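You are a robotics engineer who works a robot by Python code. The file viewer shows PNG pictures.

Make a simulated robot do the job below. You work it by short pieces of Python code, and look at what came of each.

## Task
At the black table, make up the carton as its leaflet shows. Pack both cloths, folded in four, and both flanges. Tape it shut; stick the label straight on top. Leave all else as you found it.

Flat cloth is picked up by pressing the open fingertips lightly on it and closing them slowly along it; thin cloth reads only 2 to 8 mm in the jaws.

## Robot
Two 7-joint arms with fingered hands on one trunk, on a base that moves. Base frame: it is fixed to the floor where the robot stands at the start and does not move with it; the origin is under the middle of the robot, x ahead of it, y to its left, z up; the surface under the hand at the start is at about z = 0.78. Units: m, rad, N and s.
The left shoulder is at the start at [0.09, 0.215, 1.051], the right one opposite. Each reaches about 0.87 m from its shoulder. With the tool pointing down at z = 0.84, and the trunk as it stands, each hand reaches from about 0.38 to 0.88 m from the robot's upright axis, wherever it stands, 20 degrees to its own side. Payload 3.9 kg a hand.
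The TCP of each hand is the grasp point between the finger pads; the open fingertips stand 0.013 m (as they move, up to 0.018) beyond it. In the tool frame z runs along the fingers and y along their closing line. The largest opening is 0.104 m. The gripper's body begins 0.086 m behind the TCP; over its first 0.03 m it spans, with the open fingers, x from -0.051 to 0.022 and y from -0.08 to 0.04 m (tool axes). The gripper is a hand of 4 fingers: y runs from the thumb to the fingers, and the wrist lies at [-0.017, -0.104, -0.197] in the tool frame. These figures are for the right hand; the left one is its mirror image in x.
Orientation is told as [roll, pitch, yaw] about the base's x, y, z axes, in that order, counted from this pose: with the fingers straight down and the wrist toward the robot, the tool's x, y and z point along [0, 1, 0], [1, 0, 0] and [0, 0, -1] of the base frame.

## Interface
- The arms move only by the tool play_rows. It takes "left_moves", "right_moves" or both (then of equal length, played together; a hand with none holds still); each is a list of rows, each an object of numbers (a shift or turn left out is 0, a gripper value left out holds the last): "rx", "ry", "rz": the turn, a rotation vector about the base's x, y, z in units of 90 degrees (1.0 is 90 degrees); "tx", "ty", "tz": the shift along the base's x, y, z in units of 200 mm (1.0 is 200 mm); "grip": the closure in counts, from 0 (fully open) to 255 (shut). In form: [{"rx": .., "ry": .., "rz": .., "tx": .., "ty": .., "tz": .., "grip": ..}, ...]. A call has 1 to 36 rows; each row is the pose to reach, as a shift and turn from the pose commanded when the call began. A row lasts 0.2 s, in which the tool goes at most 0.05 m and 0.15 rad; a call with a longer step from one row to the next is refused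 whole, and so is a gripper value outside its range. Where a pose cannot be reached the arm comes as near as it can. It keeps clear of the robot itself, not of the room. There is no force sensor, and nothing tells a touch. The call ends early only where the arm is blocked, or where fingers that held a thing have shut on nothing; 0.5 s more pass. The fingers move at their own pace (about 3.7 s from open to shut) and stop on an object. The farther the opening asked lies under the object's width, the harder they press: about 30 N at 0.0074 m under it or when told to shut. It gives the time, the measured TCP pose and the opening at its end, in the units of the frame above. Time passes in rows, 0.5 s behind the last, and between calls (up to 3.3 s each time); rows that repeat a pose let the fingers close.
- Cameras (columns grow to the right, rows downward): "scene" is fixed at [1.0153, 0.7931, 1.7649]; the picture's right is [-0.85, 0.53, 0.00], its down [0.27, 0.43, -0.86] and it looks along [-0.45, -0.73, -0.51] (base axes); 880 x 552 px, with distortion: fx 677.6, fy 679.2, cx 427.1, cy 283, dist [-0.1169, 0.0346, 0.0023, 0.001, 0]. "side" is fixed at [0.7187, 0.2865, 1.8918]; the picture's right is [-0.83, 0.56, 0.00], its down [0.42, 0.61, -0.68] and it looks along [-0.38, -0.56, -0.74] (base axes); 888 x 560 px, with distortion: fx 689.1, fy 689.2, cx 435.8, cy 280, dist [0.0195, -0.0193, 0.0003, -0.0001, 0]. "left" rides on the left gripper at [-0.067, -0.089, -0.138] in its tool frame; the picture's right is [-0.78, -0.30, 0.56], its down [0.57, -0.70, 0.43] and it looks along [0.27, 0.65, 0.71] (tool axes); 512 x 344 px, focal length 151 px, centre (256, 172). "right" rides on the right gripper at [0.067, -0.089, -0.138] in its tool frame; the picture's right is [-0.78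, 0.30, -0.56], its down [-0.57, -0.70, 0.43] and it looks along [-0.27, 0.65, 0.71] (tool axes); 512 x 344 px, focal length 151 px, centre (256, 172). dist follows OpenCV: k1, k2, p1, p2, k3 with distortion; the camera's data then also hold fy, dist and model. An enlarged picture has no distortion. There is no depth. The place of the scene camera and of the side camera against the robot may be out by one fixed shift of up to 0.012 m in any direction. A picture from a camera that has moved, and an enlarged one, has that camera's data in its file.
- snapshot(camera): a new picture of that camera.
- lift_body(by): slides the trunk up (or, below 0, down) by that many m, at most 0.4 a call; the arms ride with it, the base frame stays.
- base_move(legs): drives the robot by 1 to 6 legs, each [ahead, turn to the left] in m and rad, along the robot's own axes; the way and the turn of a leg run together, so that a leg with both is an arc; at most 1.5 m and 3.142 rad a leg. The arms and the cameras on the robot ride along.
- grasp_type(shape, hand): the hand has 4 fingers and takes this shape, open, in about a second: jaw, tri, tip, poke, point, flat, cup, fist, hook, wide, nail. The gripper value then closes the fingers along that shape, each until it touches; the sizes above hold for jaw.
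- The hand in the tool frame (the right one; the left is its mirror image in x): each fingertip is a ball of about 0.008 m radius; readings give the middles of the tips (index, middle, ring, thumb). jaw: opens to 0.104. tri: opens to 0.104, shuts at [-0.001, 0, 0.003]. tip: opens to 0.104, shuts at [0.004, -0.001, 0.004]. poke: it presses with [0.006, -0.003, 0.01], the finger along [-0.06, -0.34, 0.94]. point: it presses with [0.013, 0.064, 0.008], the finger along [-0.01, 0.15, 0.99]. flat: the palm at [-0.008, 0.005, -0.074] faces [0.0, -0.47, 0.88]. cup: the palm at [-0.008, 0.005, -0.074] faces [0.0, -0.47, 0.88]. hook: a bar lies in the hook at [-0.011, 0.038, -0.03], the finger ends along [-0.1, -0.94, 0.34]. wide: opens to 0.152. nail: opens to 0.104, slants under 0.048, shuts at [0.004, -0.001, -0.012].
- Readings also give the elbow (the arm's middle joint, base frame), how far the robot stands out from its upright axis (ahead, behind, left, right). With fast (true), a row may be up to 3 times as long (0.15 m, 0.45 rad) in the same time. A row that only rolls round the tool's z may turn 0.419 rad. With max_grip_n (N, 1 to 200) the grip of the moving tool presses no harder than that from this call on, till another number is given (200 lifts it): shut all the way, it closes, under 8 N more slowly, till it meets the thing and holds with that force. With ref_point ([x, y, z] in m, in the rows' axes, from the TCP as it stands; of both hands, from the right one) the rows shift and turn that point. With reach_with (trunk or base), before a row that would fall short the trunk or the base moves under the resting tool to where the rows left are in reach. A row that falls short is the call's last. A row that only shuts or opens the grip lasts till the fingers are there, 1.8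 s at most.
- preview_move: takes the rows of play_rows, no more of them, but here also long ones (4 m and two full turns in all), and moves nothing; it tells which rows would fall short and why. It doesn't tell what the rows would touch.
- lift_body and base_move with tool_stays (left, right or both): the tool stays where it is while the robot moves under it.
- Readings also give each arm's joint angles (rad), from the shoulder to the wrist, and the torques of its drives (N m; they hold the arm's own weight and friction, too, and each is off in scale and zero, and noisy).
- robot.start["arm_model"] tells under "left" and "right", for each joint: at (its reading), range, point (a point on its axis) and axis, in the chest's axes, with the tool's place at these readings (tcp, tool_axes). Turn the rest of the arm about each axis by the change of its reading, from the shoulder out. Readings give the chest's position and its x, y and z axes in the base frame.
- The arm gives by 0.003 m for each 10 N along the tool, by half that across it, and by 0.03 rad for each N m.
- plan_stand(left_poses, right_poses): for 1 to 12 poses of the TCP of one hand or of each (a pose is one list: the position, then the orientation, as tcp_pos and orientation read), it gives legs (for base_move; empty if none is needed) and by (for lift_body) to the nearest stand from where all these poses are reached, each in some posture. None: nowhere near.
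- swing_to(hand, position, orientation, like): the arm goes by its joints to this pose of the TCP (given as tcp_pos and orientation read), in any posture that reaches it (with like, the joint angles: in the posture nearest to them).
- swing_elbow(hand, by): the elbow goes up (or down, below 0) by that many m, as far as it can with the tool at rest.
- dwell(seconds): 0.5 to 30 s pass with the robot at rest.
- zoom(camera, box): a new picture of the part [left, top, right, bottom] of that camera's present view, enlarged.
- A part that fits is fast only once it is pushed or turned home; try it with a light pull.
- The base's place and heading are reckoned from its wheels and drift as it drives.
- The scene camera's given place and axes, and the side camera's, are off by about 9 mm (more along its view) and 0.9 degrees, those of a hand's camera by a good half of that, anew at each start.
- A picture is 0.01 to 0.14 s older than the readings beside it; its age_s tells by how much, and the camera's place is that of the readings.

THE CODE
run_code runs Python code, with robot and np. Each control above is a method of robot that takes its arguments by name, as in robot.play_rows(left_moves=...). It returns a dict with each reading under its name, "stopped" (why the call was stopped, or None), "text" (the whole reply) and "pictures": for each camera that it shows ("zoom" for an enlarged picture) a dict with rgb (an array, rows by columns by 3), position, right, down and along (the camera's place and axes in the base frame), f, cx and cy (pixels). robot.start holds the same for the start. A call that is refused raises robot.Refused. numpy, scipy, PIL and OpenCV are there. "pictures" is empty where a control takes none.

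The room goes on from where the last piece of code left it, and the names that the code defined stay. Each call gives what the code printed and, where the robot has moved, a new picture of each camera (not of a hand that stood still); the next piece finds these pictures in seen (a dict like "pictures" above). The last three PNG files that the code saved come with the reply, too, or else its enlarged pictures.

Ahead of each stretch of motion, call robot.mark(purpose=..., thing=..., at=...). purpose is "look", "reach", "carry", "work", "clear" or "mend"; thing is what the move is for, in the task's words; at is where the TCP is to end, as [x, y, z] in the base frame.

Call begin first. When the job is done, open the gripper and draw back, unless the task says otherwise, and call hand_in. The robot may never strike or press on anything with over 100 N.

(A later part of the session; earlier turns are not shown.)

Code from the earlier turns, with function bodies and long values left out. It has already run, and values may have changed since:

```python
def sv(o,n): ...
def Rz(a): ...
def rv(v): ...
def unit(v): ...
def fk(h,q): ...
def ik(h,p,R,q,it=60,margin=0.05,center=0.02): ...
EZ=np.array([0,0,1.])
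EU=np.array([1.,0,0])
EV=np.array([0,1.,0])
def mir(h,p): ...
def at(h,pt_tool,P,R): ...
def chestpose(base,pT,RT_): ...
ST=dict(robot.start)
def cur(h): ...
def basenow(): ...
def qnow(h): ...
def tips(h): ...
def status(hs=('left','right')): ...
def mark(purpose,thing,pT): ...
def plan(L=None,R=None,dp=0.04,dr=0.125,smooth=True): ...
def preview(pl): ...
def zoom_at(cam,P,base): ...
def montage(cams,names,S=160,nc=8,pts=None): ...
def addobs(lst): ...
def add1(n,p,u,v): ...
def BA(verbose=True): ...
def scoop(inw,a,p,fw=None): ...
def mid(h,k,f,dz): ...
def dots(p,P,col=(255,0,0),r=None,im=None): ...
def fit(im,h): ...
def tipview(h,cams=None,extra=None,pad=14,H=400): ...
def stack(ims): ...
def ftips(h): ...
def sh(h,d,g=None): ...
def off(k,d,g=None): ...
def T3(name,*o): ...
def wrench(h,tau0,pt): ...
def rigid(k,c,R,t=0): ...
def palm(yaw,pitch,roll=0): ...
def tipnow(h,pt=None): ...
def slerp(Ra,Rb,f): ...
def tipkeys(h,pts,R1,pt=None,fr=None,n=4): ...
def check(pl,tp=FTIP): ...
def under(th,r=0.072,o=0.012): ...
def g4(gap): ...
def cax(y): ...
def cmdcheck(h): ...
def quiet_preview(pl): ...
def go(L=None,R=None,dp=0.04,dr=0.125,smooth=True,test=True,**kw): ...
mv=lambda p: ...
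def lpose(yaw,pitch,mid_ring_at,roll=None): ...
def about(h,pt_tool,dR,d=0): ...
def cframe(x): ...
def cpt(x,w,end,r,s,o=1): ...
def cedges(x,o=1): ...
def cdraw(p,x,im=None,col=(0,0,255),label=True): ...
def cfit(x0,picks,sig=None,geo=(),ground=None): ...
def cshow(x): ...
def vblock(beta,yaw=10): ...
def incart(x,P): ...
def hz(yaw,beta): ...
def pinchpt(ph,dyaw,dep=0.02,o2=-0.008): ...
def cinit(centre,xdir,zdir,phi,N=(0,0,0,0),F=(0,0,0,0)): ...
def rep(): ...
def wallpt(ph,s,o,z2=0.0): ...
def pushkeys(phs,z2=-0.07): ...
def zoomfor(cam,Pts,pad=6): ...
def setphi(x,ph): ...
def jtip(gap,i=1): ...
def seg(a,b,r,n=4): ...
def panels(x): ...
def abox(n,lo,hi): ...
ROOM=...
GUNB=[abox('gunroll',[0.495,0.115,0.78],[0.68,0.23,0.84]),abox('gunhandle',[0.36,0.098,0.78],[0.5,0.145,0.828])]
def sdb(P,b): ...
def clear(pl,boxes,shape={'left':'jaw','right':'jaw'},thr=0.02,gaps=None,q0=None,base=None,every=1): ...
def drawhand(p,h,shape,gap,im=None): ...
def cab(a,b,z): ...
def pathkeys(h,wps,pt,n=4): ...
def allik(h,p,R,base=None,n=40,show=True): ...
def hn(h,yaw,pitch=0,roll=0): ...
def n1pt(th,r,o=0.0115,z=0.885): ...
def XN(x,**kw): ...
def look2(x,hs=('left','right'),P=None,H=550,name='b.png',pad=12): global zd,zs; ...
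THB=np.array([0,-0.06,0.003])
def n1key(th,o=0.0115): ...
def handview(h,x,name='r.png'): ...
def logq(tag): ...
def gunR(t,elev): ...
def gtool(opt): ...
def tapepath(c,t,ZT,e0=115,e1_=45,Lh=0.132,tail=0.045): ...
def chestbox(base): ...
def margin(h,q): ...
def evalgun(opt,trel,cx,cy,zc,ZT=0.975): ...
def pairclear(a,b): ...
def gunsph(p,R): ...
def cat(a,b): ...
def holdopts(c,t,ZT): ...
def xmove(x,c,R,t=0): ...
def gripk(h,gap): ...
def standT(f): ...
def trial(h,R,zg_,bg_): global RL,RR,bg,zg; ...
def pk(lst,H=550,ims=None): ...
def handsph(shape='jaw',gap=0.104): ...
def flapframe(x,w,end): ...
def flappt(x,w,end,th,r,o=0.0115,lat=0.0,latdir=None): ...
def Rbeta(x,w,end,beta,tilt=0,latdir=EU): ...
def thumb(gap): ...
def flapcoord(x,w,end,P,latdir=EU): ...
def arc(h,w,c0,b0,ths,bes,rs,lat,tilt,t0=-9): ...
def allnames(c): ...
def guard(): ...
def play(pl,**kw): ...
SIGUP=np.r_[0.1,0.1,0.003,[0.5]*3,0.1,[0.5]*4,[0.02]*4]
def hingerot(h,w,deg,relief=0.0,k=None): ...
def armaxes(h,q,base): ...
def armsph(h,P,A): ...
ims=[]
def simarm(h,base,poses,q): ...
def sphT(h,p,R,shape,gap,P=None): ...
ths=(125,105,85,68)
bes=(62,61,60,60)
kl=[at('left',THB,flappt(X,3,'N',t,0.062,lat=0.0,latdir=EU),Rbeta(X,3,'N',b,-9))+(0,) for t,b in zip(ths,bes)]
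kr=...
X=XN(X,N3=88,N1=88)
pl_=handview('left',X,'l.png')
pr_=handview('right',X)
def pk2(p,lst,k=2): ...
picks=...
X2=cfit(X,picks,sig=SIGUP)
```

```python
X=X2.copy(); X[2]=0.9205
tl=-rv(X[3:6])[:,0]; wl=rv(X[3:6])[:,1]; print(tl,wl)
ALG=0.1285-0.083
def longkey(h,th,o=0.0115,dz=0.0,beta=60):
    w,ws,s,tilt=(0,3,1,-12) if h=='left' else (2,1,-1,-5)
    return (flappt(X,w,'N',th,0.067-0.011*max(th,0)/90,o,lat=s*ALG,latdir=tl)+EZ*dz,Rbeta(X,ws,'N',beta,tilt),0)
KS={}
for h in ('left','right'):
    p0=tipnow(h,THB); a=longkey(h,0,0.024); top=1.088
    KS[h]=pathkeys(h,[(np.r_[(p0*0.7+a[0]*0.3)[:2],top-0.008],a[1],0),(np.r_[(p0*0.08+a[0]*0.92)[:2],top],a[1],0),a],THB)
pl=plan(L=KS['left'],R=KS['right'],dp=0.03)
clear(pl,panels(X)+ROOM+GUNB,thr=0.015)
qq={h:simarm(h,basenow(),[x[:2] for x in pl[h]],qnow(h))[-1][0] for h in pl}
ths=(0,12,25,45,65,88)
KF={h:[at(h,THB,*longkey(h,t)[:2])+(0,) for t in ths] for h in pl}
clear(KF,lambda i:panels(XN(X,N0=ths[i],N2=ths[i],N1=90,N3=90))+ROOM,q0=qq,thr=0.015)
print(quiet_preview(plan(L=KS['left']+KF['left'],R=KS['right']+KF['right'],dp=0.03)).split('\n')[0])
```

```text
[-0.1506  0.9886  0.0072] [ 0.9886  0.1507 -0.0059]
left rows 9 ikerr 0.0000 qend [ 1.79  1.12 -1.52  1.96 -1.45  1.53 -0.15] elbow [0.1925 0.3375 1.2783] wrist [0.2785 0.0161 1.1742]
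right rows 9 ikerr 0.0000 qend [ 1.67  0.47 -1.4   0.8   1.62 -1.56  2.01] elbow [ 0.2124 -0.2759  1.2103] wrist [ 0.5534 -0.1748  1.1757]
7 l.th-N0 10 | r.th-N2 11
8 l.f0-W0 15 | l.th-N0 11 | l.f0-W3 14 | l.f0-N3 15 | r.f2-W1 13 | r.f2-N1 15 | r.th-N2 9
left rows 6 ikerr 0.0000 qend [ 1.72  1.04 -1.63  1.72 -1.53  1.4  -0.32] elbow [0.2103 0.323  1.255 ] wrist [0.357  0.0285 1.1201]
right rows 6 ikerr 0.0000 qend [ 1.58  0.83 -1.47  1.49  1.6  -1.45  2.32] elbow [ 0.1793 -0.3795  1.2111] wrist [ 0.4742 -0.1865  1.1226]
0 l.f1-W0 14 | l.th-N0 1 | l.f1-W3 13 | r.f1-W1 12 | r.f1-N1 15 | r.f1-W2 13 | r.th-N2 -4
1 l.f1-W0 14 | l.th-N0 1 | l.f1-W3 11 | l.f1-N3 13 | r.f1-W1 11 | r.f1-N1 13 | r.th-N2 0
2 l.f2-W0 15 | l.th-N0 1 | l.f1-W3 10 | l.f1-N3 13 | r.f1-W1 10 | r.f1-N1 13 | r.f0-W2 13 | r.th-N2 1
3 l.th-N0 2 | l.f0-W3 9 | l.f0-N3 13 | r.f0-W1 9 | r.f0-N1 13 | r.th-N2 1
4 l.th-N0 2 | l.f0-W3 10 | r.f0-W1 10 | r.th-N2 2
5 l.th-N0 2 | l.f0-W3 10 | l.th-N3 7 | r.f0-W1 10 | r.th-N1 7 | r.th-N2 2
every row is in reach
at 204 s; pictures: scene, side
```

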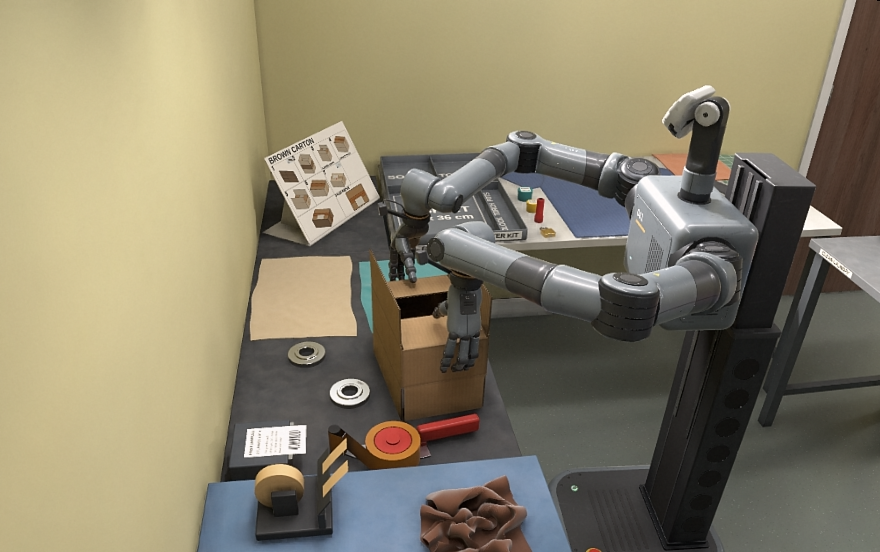

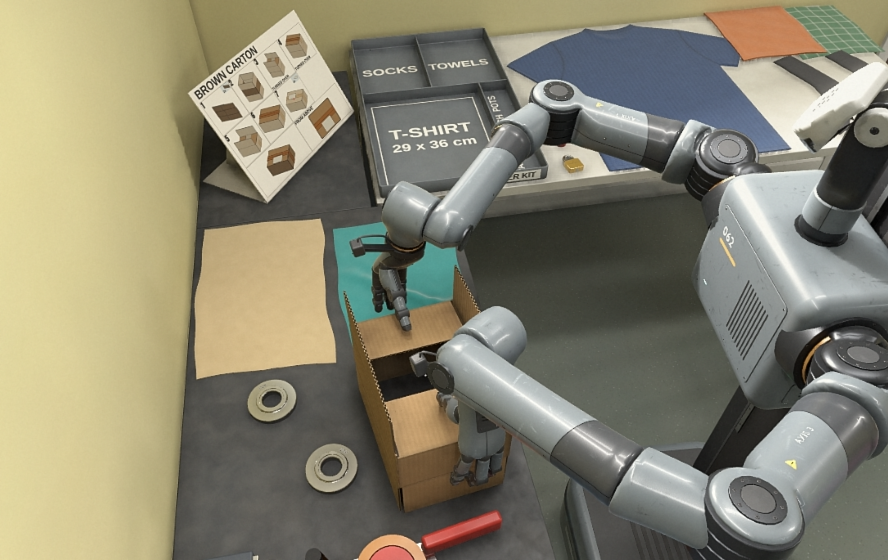

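```python
mark('reach','carton: long flaps',KS['right'][-1][0])
go(L=KS['left'],R=KS['right'],dp=0.03)
tq={h:np.array(ST[h+'_joint torques']) for h in ('left','right')}
kl=[at('left',THB,*longkey('left',t)[:2])+(0,) for t in (0,14,28)]; kr=[at('right',THB,*longkey('right',t)[:2])+(0,) for t in (-3,13,28)]
mark('work','carton: fold the long flaps in',kr[-1][0])
go(L=kl,R=kr,dp=0.012); status()
for h in tq: print(h,'force',wrench(h,tq[h],tips(h)[3]),ST[h+'_fingertips'][3])
Xv=XN(X,N0=26,N2=26,N1=87,N3=87); look2(Xv); pl_=handview('left',Xv,'l.png'); pr_=handview('right',Xv)
```

```text
t 207.5 base [-0.145 -0.018 -0.091  1.152]
left tcp [0.37   0.0161 1.0082] err [-3.3 -0.1  0.9] mm [-0.2 -0.2 -0.7] gap 0.0941 q [ 1.61  1.09 -1.36  1.84 -1.56  1.6  -0.26] tau [14.13, 5.06, 7.58, -2.32, -1.19, -0.03, 0.21]
right tcp [ 0.539  -0.163   1.0076] err [ 0.8 -1.4  3. ] mm [ 0.3  0.1 -1. ] gap 0.0945 q [ 1.56  0.69 -1.28  1.22  1.52 -1.62  2.21] tau [19.57, 2.19, 8.2, 1.67, 0.33, -0.96, -0.81]
left force [ 8.8398 -1.4285 -1.994 ] [0.0036, -0.0619, 0.0003]
right force [-9.5055  1.9641 -1.0655] [0.0047, -0.0598, 0.0008]
at 211 s; pictures: scene, right, left, side, b.png, l.png, r.png
```

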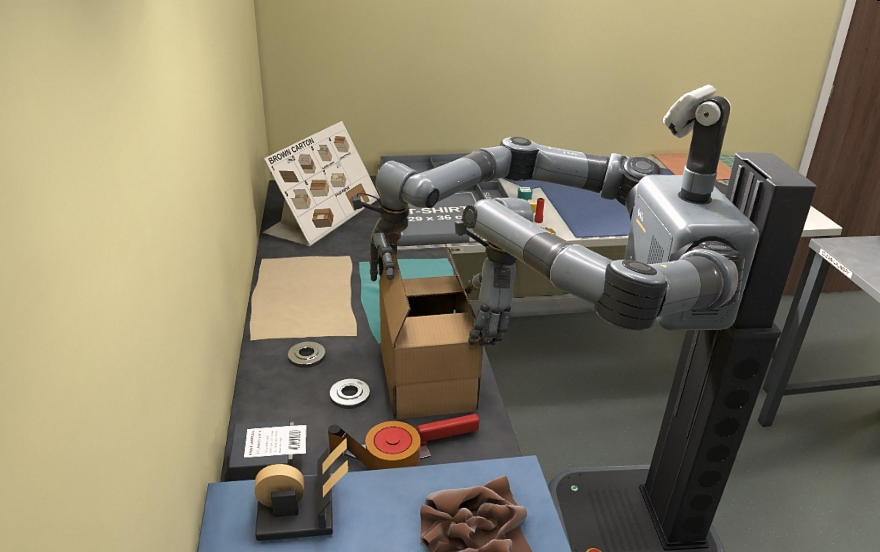

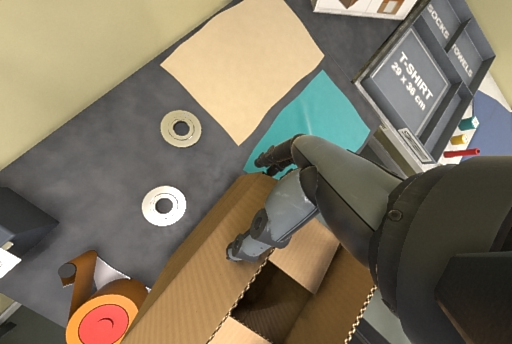

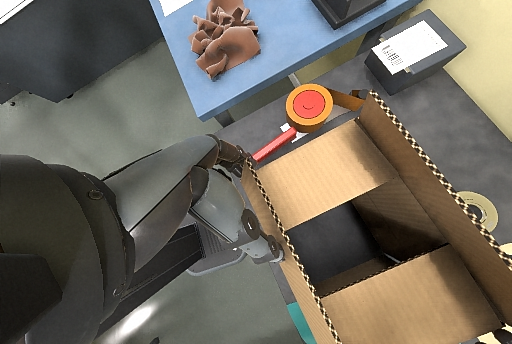

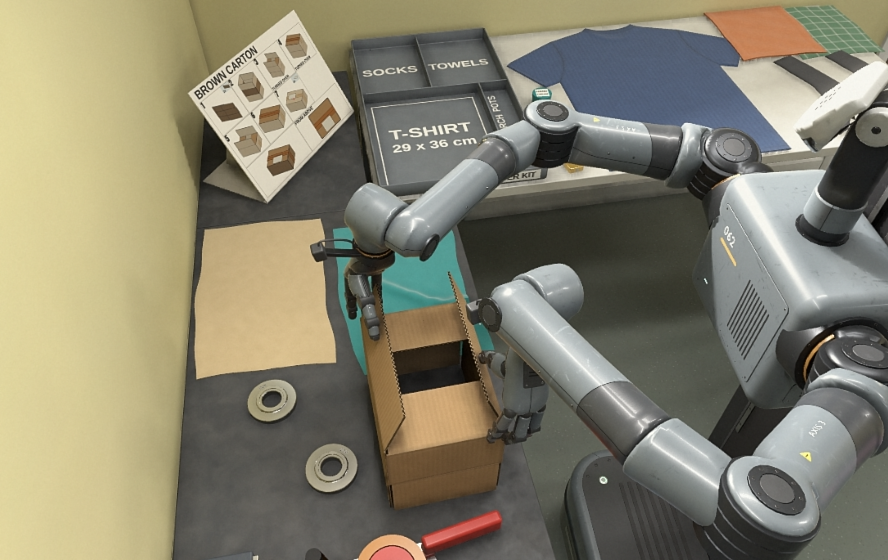

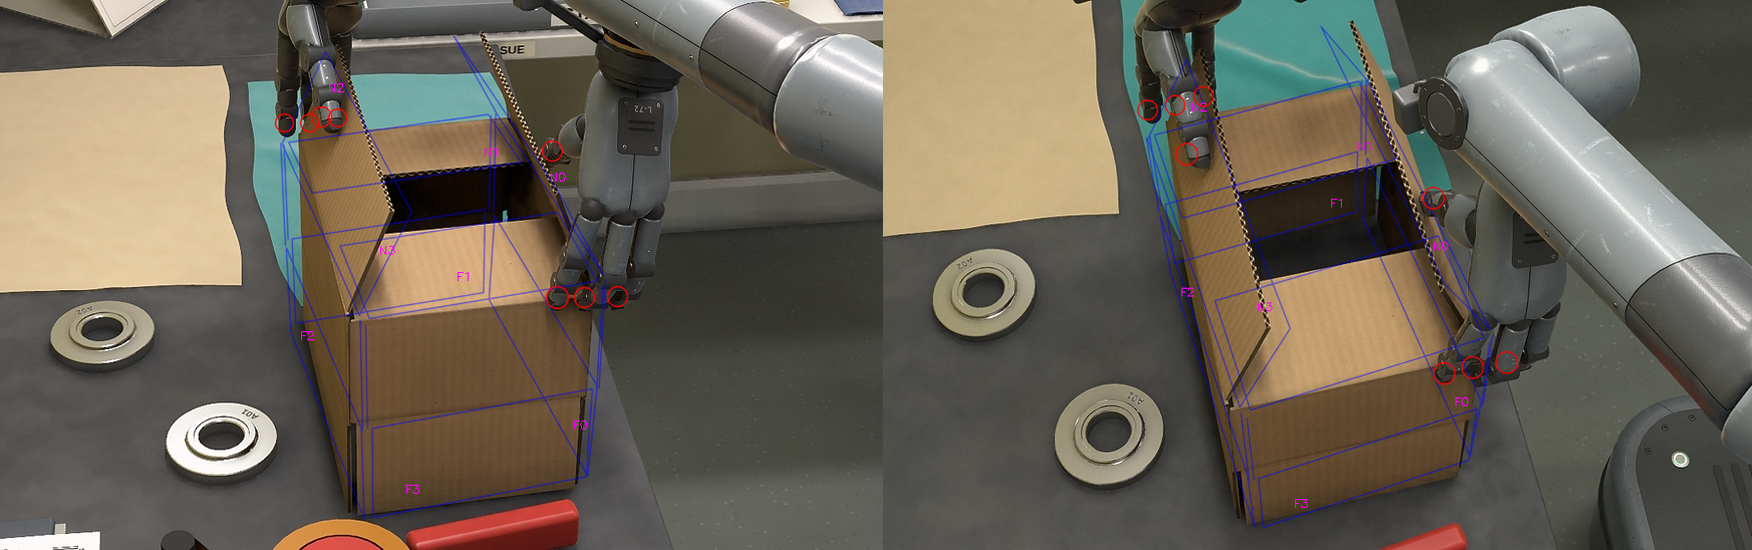

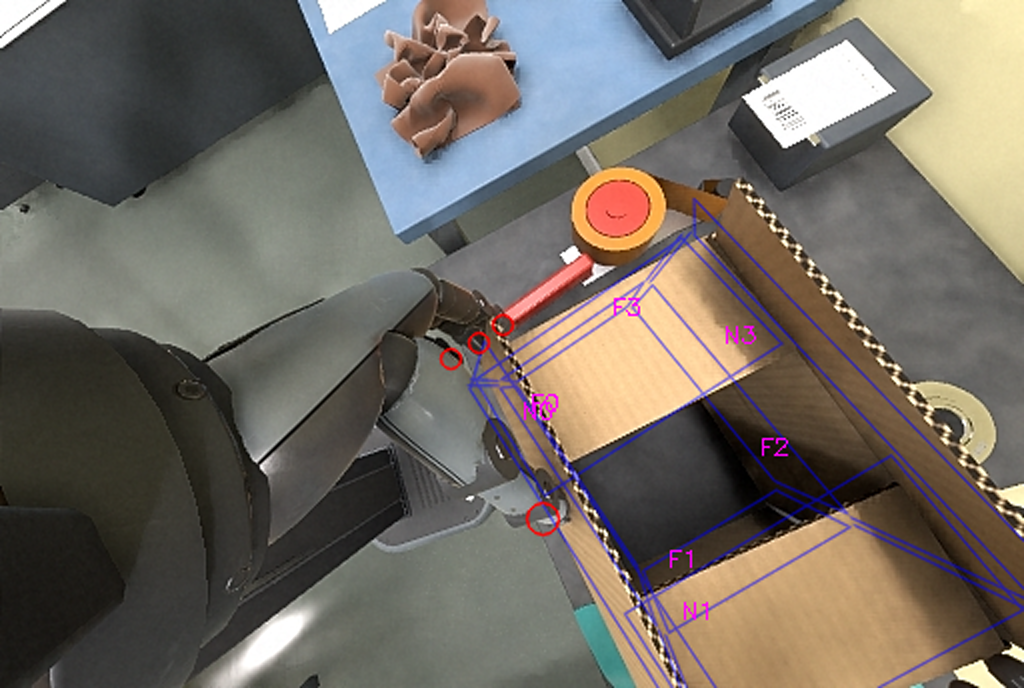

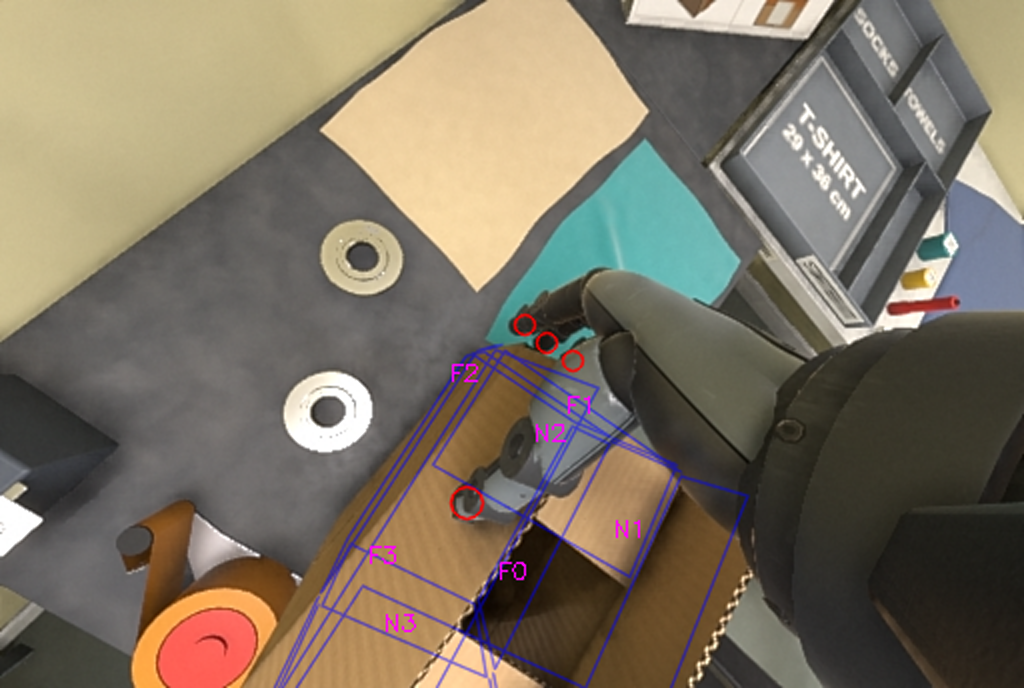

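```python
picks=pk([(392,210,(2,'N',1,1,0.5)),(484,34,(0,'N',1,1,0.5)),(354,321,(3,'N',0,0,1)),(359,514,(3,'F',1,0,1)),(575,482,(3,'F',1,1,1)),(529,164,(1,'N',1,0,0.5)),
 (1268,327,(2,'N',1,1,0.5)),(1352,21,(0,'N',1,1,0.5)),(1440,289,(0,'N',1,0,0.5)),(1232,410,(3,'N',0,0,1)),(1247,524,(3,'F',1,0,1)),(1459,474,(3,'F',1,1,1)),(1364,84,(1,'N',0,0,1)),(1397,161,(1,'N',1,0,0.5)),(1425,251,(3,'N',1,1,1))])
picks+=pk2(pl_,[(741,183,(2,'N',1,1,0.5)),(709,238,(3,'N',0,0,1)),(794,352,(3,'N',1,0,1)),(898,488,(1,'N',1,1,1))])
picks+=pk2(pr_,[(674,470,(1,'N',0,0,1)),(624,585,(1,'N',1,0,1))])
X2=cfit(Xv,picks,sig=SIGUP)
for h,w in (('left',0),('right',2)): print(flapcoord(X2,w,'N',tips(h)[3],latdir=EV)); print(incart(X2,tips(h)))
```

```text
res [ 2.5  3.5  5.1  2.9  2.9  2.7  1.   2.1 10.6  3.2  0.7  3.9  9.3  6.   8.5  3.   2.4  2.9  4.5  3.2  2.9]
centre [ 0.4518 -0.0726  0.9173] x [ 0.0671 -0.9976 -0.0186] z [ 0.0127 -0.0178  0.9998] phi 89.8 N [15.3 83.5 23.7 91.7] F [ 2.3 -0.   0.5  2.8]
(np.float64(15.290424935890721), np.float64(0.06662878544443639), np.float64(0.04166111608624215))
[[-0.017   0.0292  0.058 ]
 [-0.0154  0.0076  0.0535]
 [-0.0166 -0.0171  0.0517]
 [ 0.0868  0.0065  0.1183]]
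(np.float64(18.06742178077005), np.float64(0.0710873790292508), np.float64(-0.041684662215989814))
[[0.272  0.1872 0.0629]
 [0.2736 0.1654 0.0593]
 [0.276  0.1409 0.0598]
 [0.1707 0.1694 0.1221]]
at 211 s; pictures: none, as the robot has not moved
```

```python
def upright(x,zc=0.9205):
    R=rv(x[3:6]); s=np.sign(R[2,2]); y=xmove(x,x[:3],rv(np.cross(R[:,2]*s,EZ))); y[2]=zc; return y
X=upright(X2); cshow(X); tl=-rv(X[3:6])[:,0]
for h,w in (('left',0),('right',2)): print(flapcoord(X,w,'N',tipnow(h,THB),latdir=tl))
ALG=0.0455
def longkey(h,th,o=0.0115,dz=0.0,beta=62):
    w,ws,s,tilt=(0,3,1,-12) if h=='left' else (2,1,-1,-5)
    return (flappt(X,w,'N',th,0.069-0.011*max(th,0)/90,o,lat=s*ALG,latdir=tl)+EZ*dz,Rbeta(X,ws,'N',beta,tilt),0)
kl=[at('left',THB,*longkey('left',t)[:2])+(0,) for t in (34,46,58)]; kr=[at('right',THB,*longkey('right',t)[:2])+(0,) for t in (36,47,58)]
mark('work','carton: fold the long flaps in',kr[-1][0])
go(L=kl,R=kr,dp=0.012); status()
for h in tq: print(h,'force',wrench(h,tq[h],tips(h)[3]),ST[h+'_fingertips'][3])
Xv=XN(X,N0=52,N2=52,N1=88,N3=88); look2(Xv)
```

```text
centre [ 0.4518 -0.0726  0.9205] x [ 0.0672 -0.9977 -0.    ] z [ 0. -0.  1.] phi 89.8 N [15.3 83.5 23.7 91.7] F [ 2.3 -0.   0.5  2.8]
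(np.float64(24.761668584968106), np.float64(0.06328409380878533), np.float64(0.03973644313232785))
(np.float64(25.276134873503217), np.float64(0.06178221175866163), np.float64(-0.04134917136982522))
t 213.8 base [-0.149 -0.016 -0.091  1.153]
left tcp [0.395  0.0251 1.0015] err [-11.8   0.4  12.4] mm [-2.8 -0.8 -2.7] gap 0.0927 q [ 1.58  1.11 -1.36  1.78 -1.6   1.53 -0.44] tau [9.29, 3.61, 1.29, -5.94, -4.46, -1.18, 1.3]
right tcp [ 0.5078 -0.1712  1.0038] err [ 3.4 -1.7 15.2] mm [ 1.9 -0.6 -3.2] gap 0.0917 q [ 1.52  0.81 -1.28  1.44  1.52 -1.62  2.42] tau [9.01, -4.1, 2.02, 7.07, 3.56, -3.5, -2.61]
left force [ 27.3344  -9.7062 -21.9684] [0.0107, -0.0627, -0.0015]
right force [-26.2202   3.5072 -14.6651] [0.016, -0.0601, 0.0009]
at 216 s; pictures: scene, right, left, side, b.png
```

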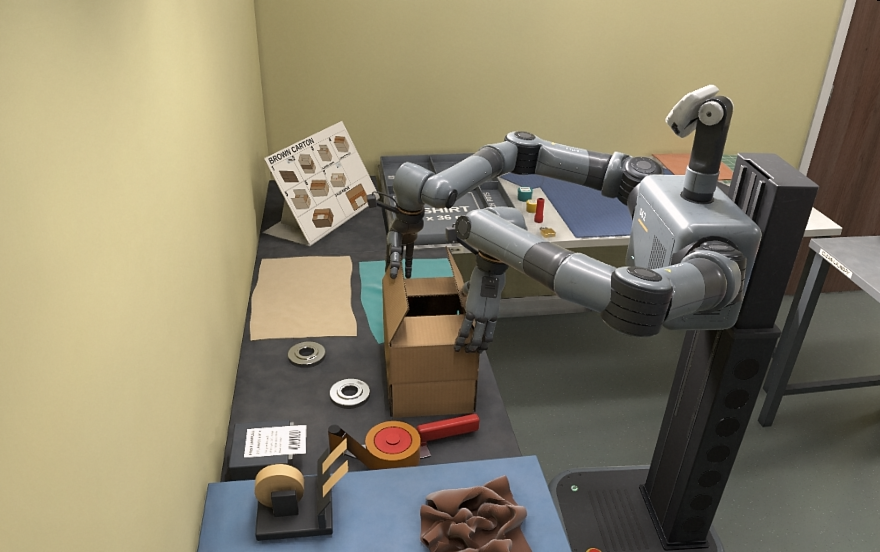

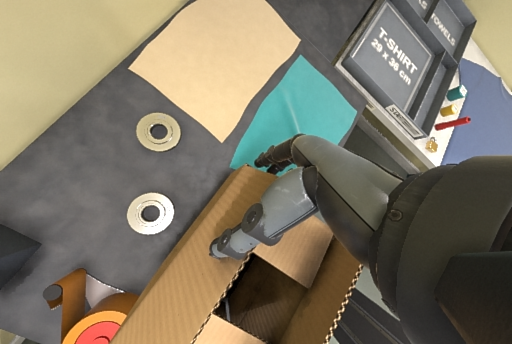

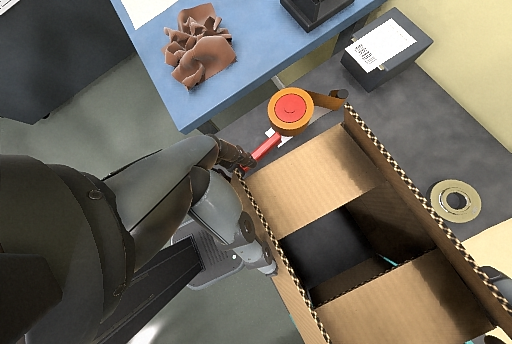

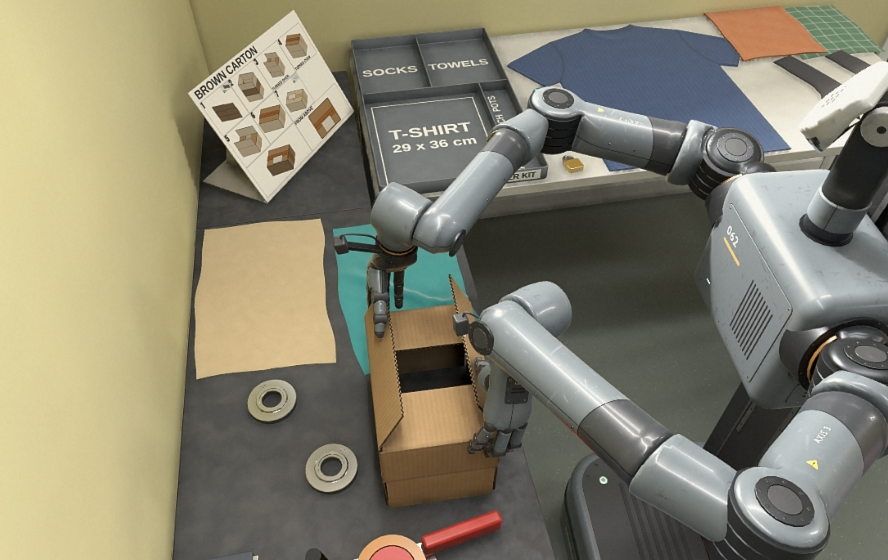

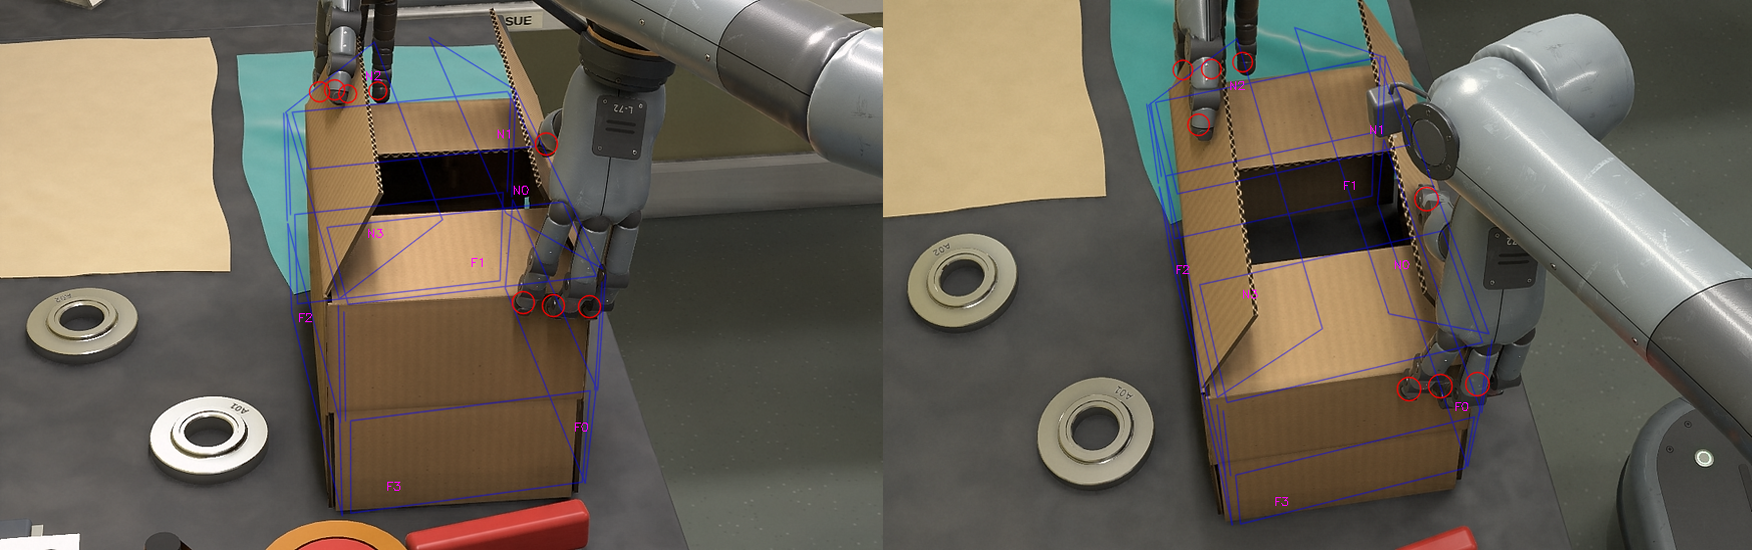

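```python
for h in tq: print(h,ST[h+'_fingertips'])
cA=np.array([0.45,-0.19,0.98]); cB=np.array([0.45,0.04,0.98])
ims=[zoomfor(c,np.array([p+[0.12,0.05,-0.02],p+[-0.12,-0.05,0.07],p+[0.12,-0.05,0.07],p+[-0.12,0.05,-0.02]]),pad=2)['rgb'] for p in (cA,cB) for c in ('scene','side')]
sv(stack([np.hstack([fit(ims[0],500),fit(ims[1],500)]),np.hstack([fit(ims[2],500),fit(ims[3],500)])]),'a.png')
kl=[at('left',THB,*longkey('left',t)[:2])+(0,) for t in (46,34,22)]; kr=[at('right',THB,*longkey('right',t)[:2])+(0,) for t in (47,36,24)]
mark('mend','carton: ease off the stuck long flaps',kr[-1][0])
go(L=kl,R=kr,dp=0.015); status()
for h in tq: print(h,'force',wrench(h,tq[h],tips(h)[3]),ST[h+'_fingertips'])
Xv=XN(X,N0=18,N2=22,N1=84,N3=88); look2(Xv)
```

```text
left [[-0.0117, 0.0593, 0.0036], [0.0104, 0.0589, 0.0035], [0.0348, 0.0594, -0.0009], [0.0107, -0.0627, -0.0015]]
right [[0.0118, 0.0587, 0.0027], [-0.0103, 0.0598, 0.0038], [-0.0348, 0.0595, 0.0009], [0.016, -0.0601, 0.0009]]
t 222.4 base [-0.144 -0.018 -0.093  1.153]
left tcp [0.3734 0.0235 1.0127] err [-1.3  0.9  0.4] mm [-0.2 -0.1 -0.4] gap 0.0906 q [ 1.62  1.11 -1.35  1.84 -1.58  1.61 -0.34] tau [15.81, 2.39, 7.6, -0.6, -0.24, -0.07, -0.05]
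right tcp [ 0.5343 -0.167   1.0144] err [-0.1  0.4  3.3] mm [ 0.3  0.1 -0.7] gap 0.0896 q [ 1.57  0.7  -1.29  1.26  1.51 -1.65  2.3 ] tau [19.91, 3.98, 8.45, 1.03, -0.28, -0.4, -0.44]
left force [ 4.3775 -2.4156 -0.3722] [[-0.0117, 0.0593, 0.0036], [0.0103, 0.0601, 0.0038], [0.0348, 0.0594, -0.0009], [-0.0117, -0.0562, 0.0019]]
right force [-5.2932  1.4539 -0.3819] [[0.0118, 0.0587, 0.0027], [-0.0103, 0.0598, 0.0038], [-0.0348, 0.0595, 0.0009], [-0.0101, -0.052, 0.0007]]
at 224 s; pictures: scene, right, left, side, a.png, b.png
```

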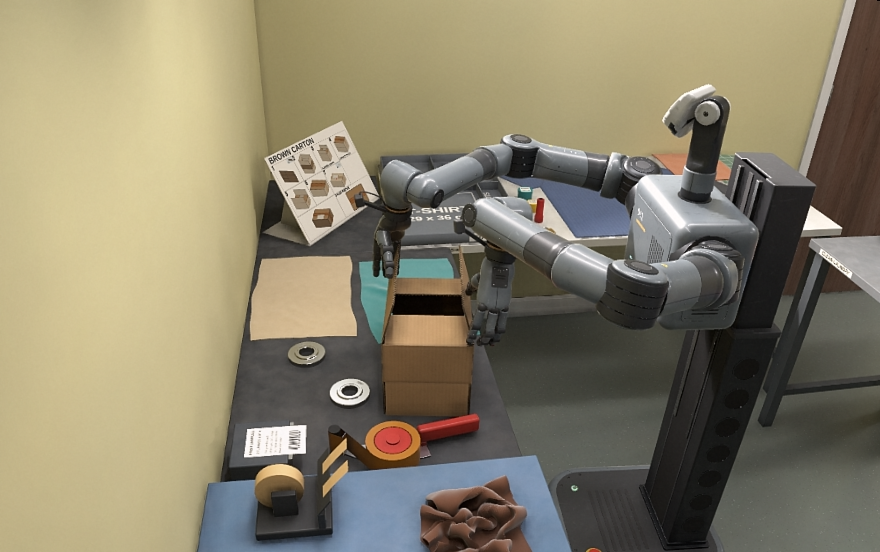

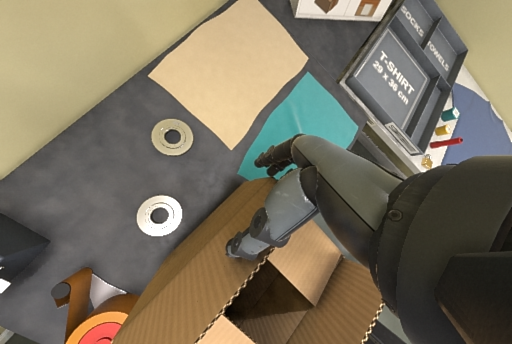

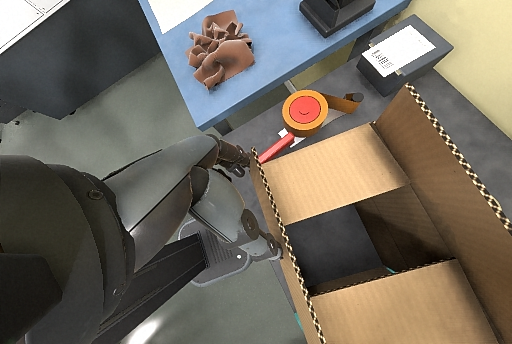

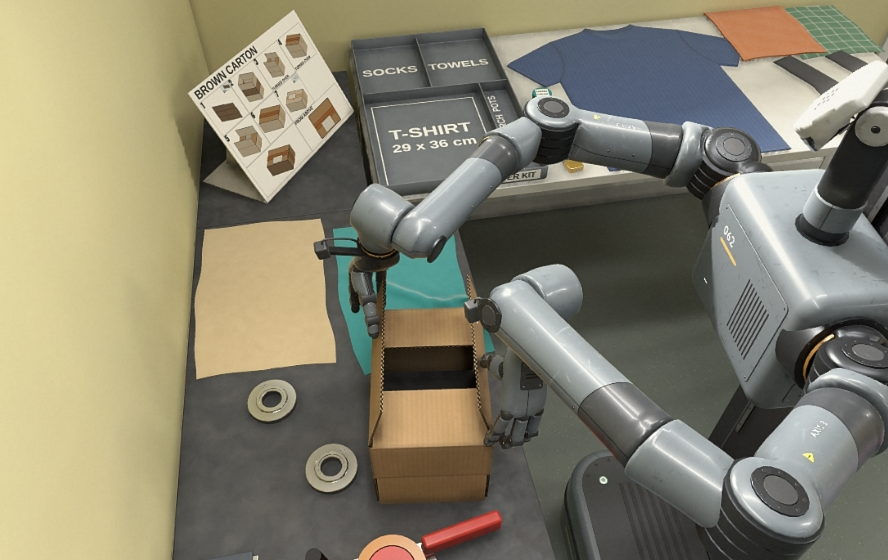

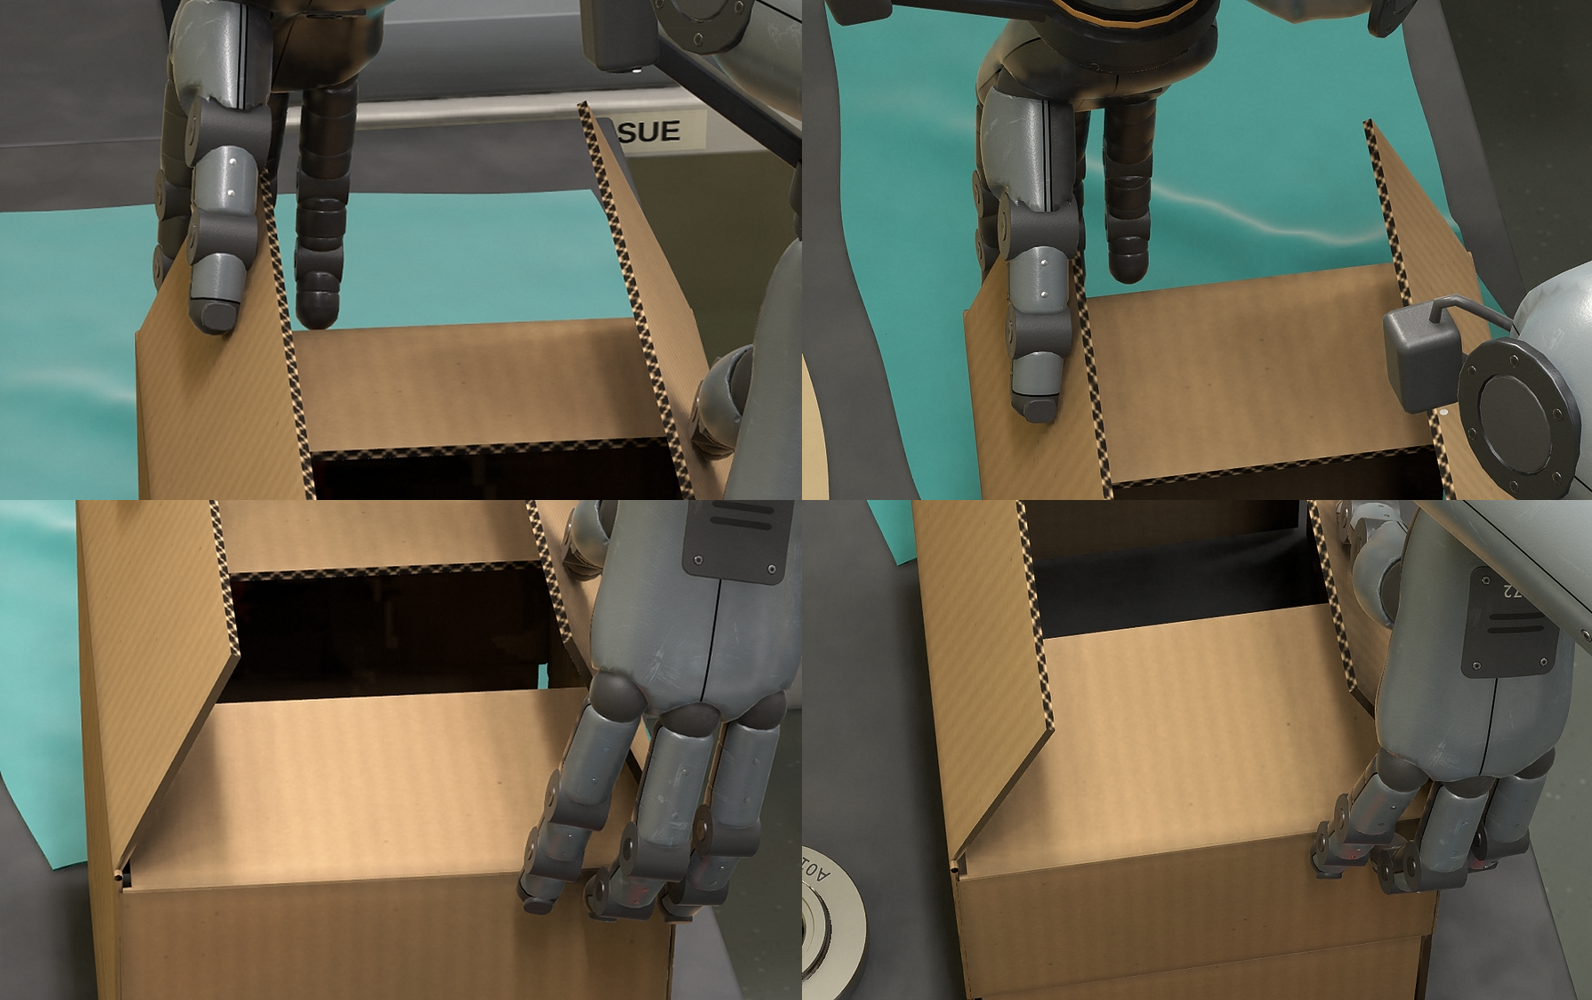

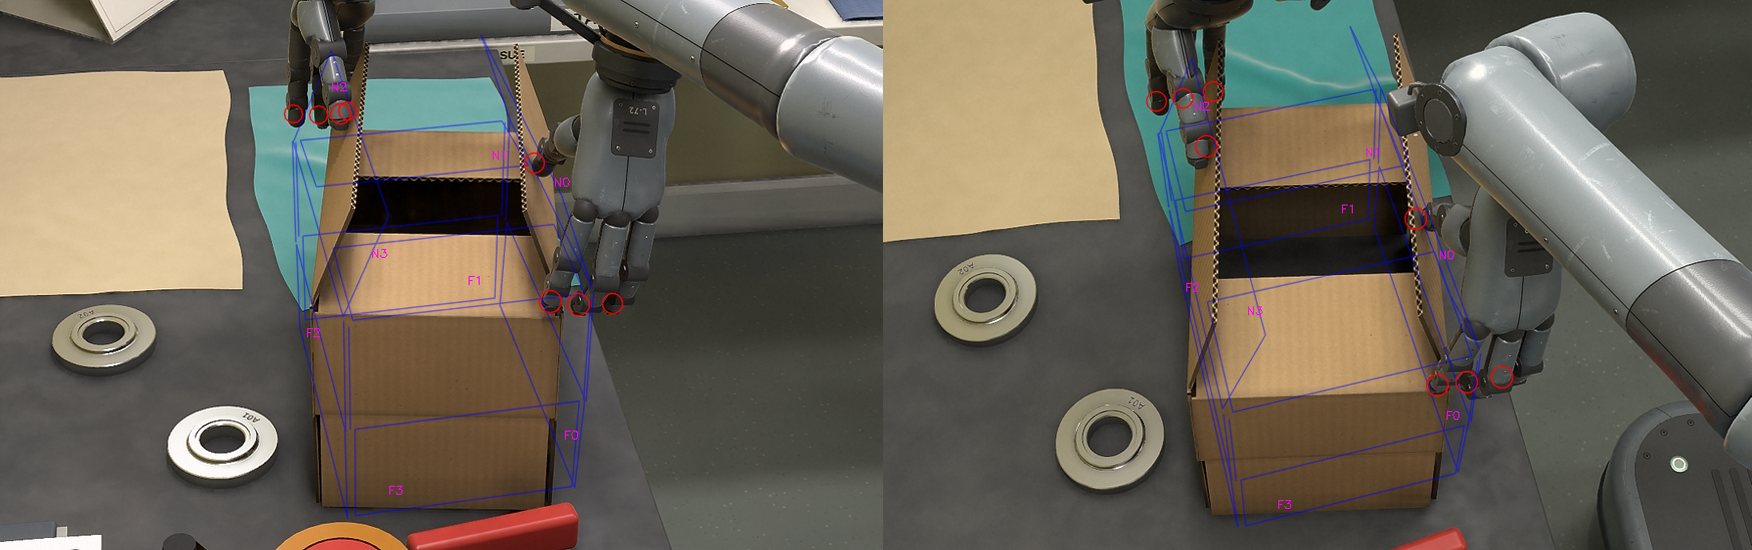

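```python
picks=pk([(353,208,(2,'N',1,1,0.5)),(367,45,(2,'N',1,0,0.5)),(517,45,(0,'N',1,1,0.5)),(524,214,(0,'N',1,0,0.5)),(318,317,(3,'N',0,0,1)),(322,506,(3,'F',1,0,1)),(548,503,(3,'F',1,1,1)),(524,180,(1,'N',1,0,0.5)),
 (1213,322,(2,'N',1,1,0.5)),(1419,316,(0,'N',1,0,0.5)),(1396,36,(0,'N',1,1,0.5)),(1196,398,(3,'N',0,0,1)),(1212,514,(3,'F',1,0,1)),(1432,510,(3,'F',1,1,1)),(1219,279,(3,'N',1,0,1))])
X2=cfit(Xv,picks,sig=SIGUP); X=upright(X2); tl=-rv(X[3:6])[:,0]; wl=rv(X[3:6])[:,1]
KS={}
for h,w,s in (('left',3,-1),('right',1,1)):
    p0=tipnow(h,THB); Rn=Rbeta(X,w,'N',62,-6)
    pe=flappt(X,w,'N',90,0.062,lat=0.0,latdir=EU); pe[2]=1.085
    KS[h]=pathkeys(h,[(p0+wl*s*0.016+EZ*0.012,cur(h)[1],0),(p0+wl*s*0.012+EZ*0.05,slerp(cur(h)[1],Rn,0.3),0),(pe,Rn,0)],THB)
pl=plan(L=KS['left'],R=KS['right'],dp=0.025)
clear(pl,panels(XN(X,N0=10,N2=10))+ROOM+GUNB,thr=0.012)
mark('mend','carton: short flaps, to fold them deeper',KS['right'][-1][0])
go(L=KS['left'],R=KS['right'],dp=0.025); status()
X=XN(X,N0=10,N2=10); look2(X); pl_=handview('left',X,'l.png'); pr_=handview('right',X)
```

```text
res [ 0.7  2.2  2.1  8.4  8.7  1.9  9.1 20.9 12.1  3.1  7.4  3.7  2.1  1.7 21. ]
centre [ 0.4492 -0.0699  0.9187] x [-0.1457 -0.9893 -0.0068] z [ 0.0067 -0.0079  0.9999] phi 88.6 N [16.3 82.9 21.1 83.8] F [ 2.3 -0.   0.5  1.1]
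left rows 8 ikerr 0.0000 qend [ 1.77  1.03 -1.52  1.37 -1.41  1.6  -0.97] elbow [0.2082 0.3169 1.2723] wrist [0.4369 0.0636 1.2252]
right rows 8 ikerr 0.0000 qend [ 1.74  1.07 -1.42  1.81  1.74 -1.64  2.74] elbow [ 0.1335 -0.4201  1.2709] wrist [ 0.3991 -0.1928  1.2253]
0 l.f0-W0 10 | l.f0-N0 -1 | l.f0-N3 11 | r.f2-W1 10 | r.f2-N1 9 | r.f2-W2 9 | r.th-N2 7
1 l.f0-N0 1 | r.f2-N2 7
2 l.f0-N0 -1 | r.f2-N2 7
3 l.f1-N0 4 | r.f1-N2 9
t 227.5 base [-0.144 -0.018 -0.093  1.152]
left tcp [0.4686 0.0491 1.0592] err [-0.6 -0.1 -0.4] mm [0.1 0.2 0.1] gap 0.0998 q [ 1.66  1.02 -1.35  1.36 -1.51  1.68 -0.96] tau [17.25, 4.87, 8.0, 0.12, 0.24, 0.38, -0.16]
right tcp [ 0.4336 -0.1896  1.0616] err [-0.8  0.4  2. ] mm [ 0.  -0.4 -0.1] gap 0.0941 q [ 1.57  1.04 -1.19  1.81  1.64 -1.77  2.76] tau [17.9, 4.08, 10.1, -1.53, -0.98, -0.22, -0.02]
at 231 s; pictures: scene, right, left, side, b.png, l.png, r.png
```

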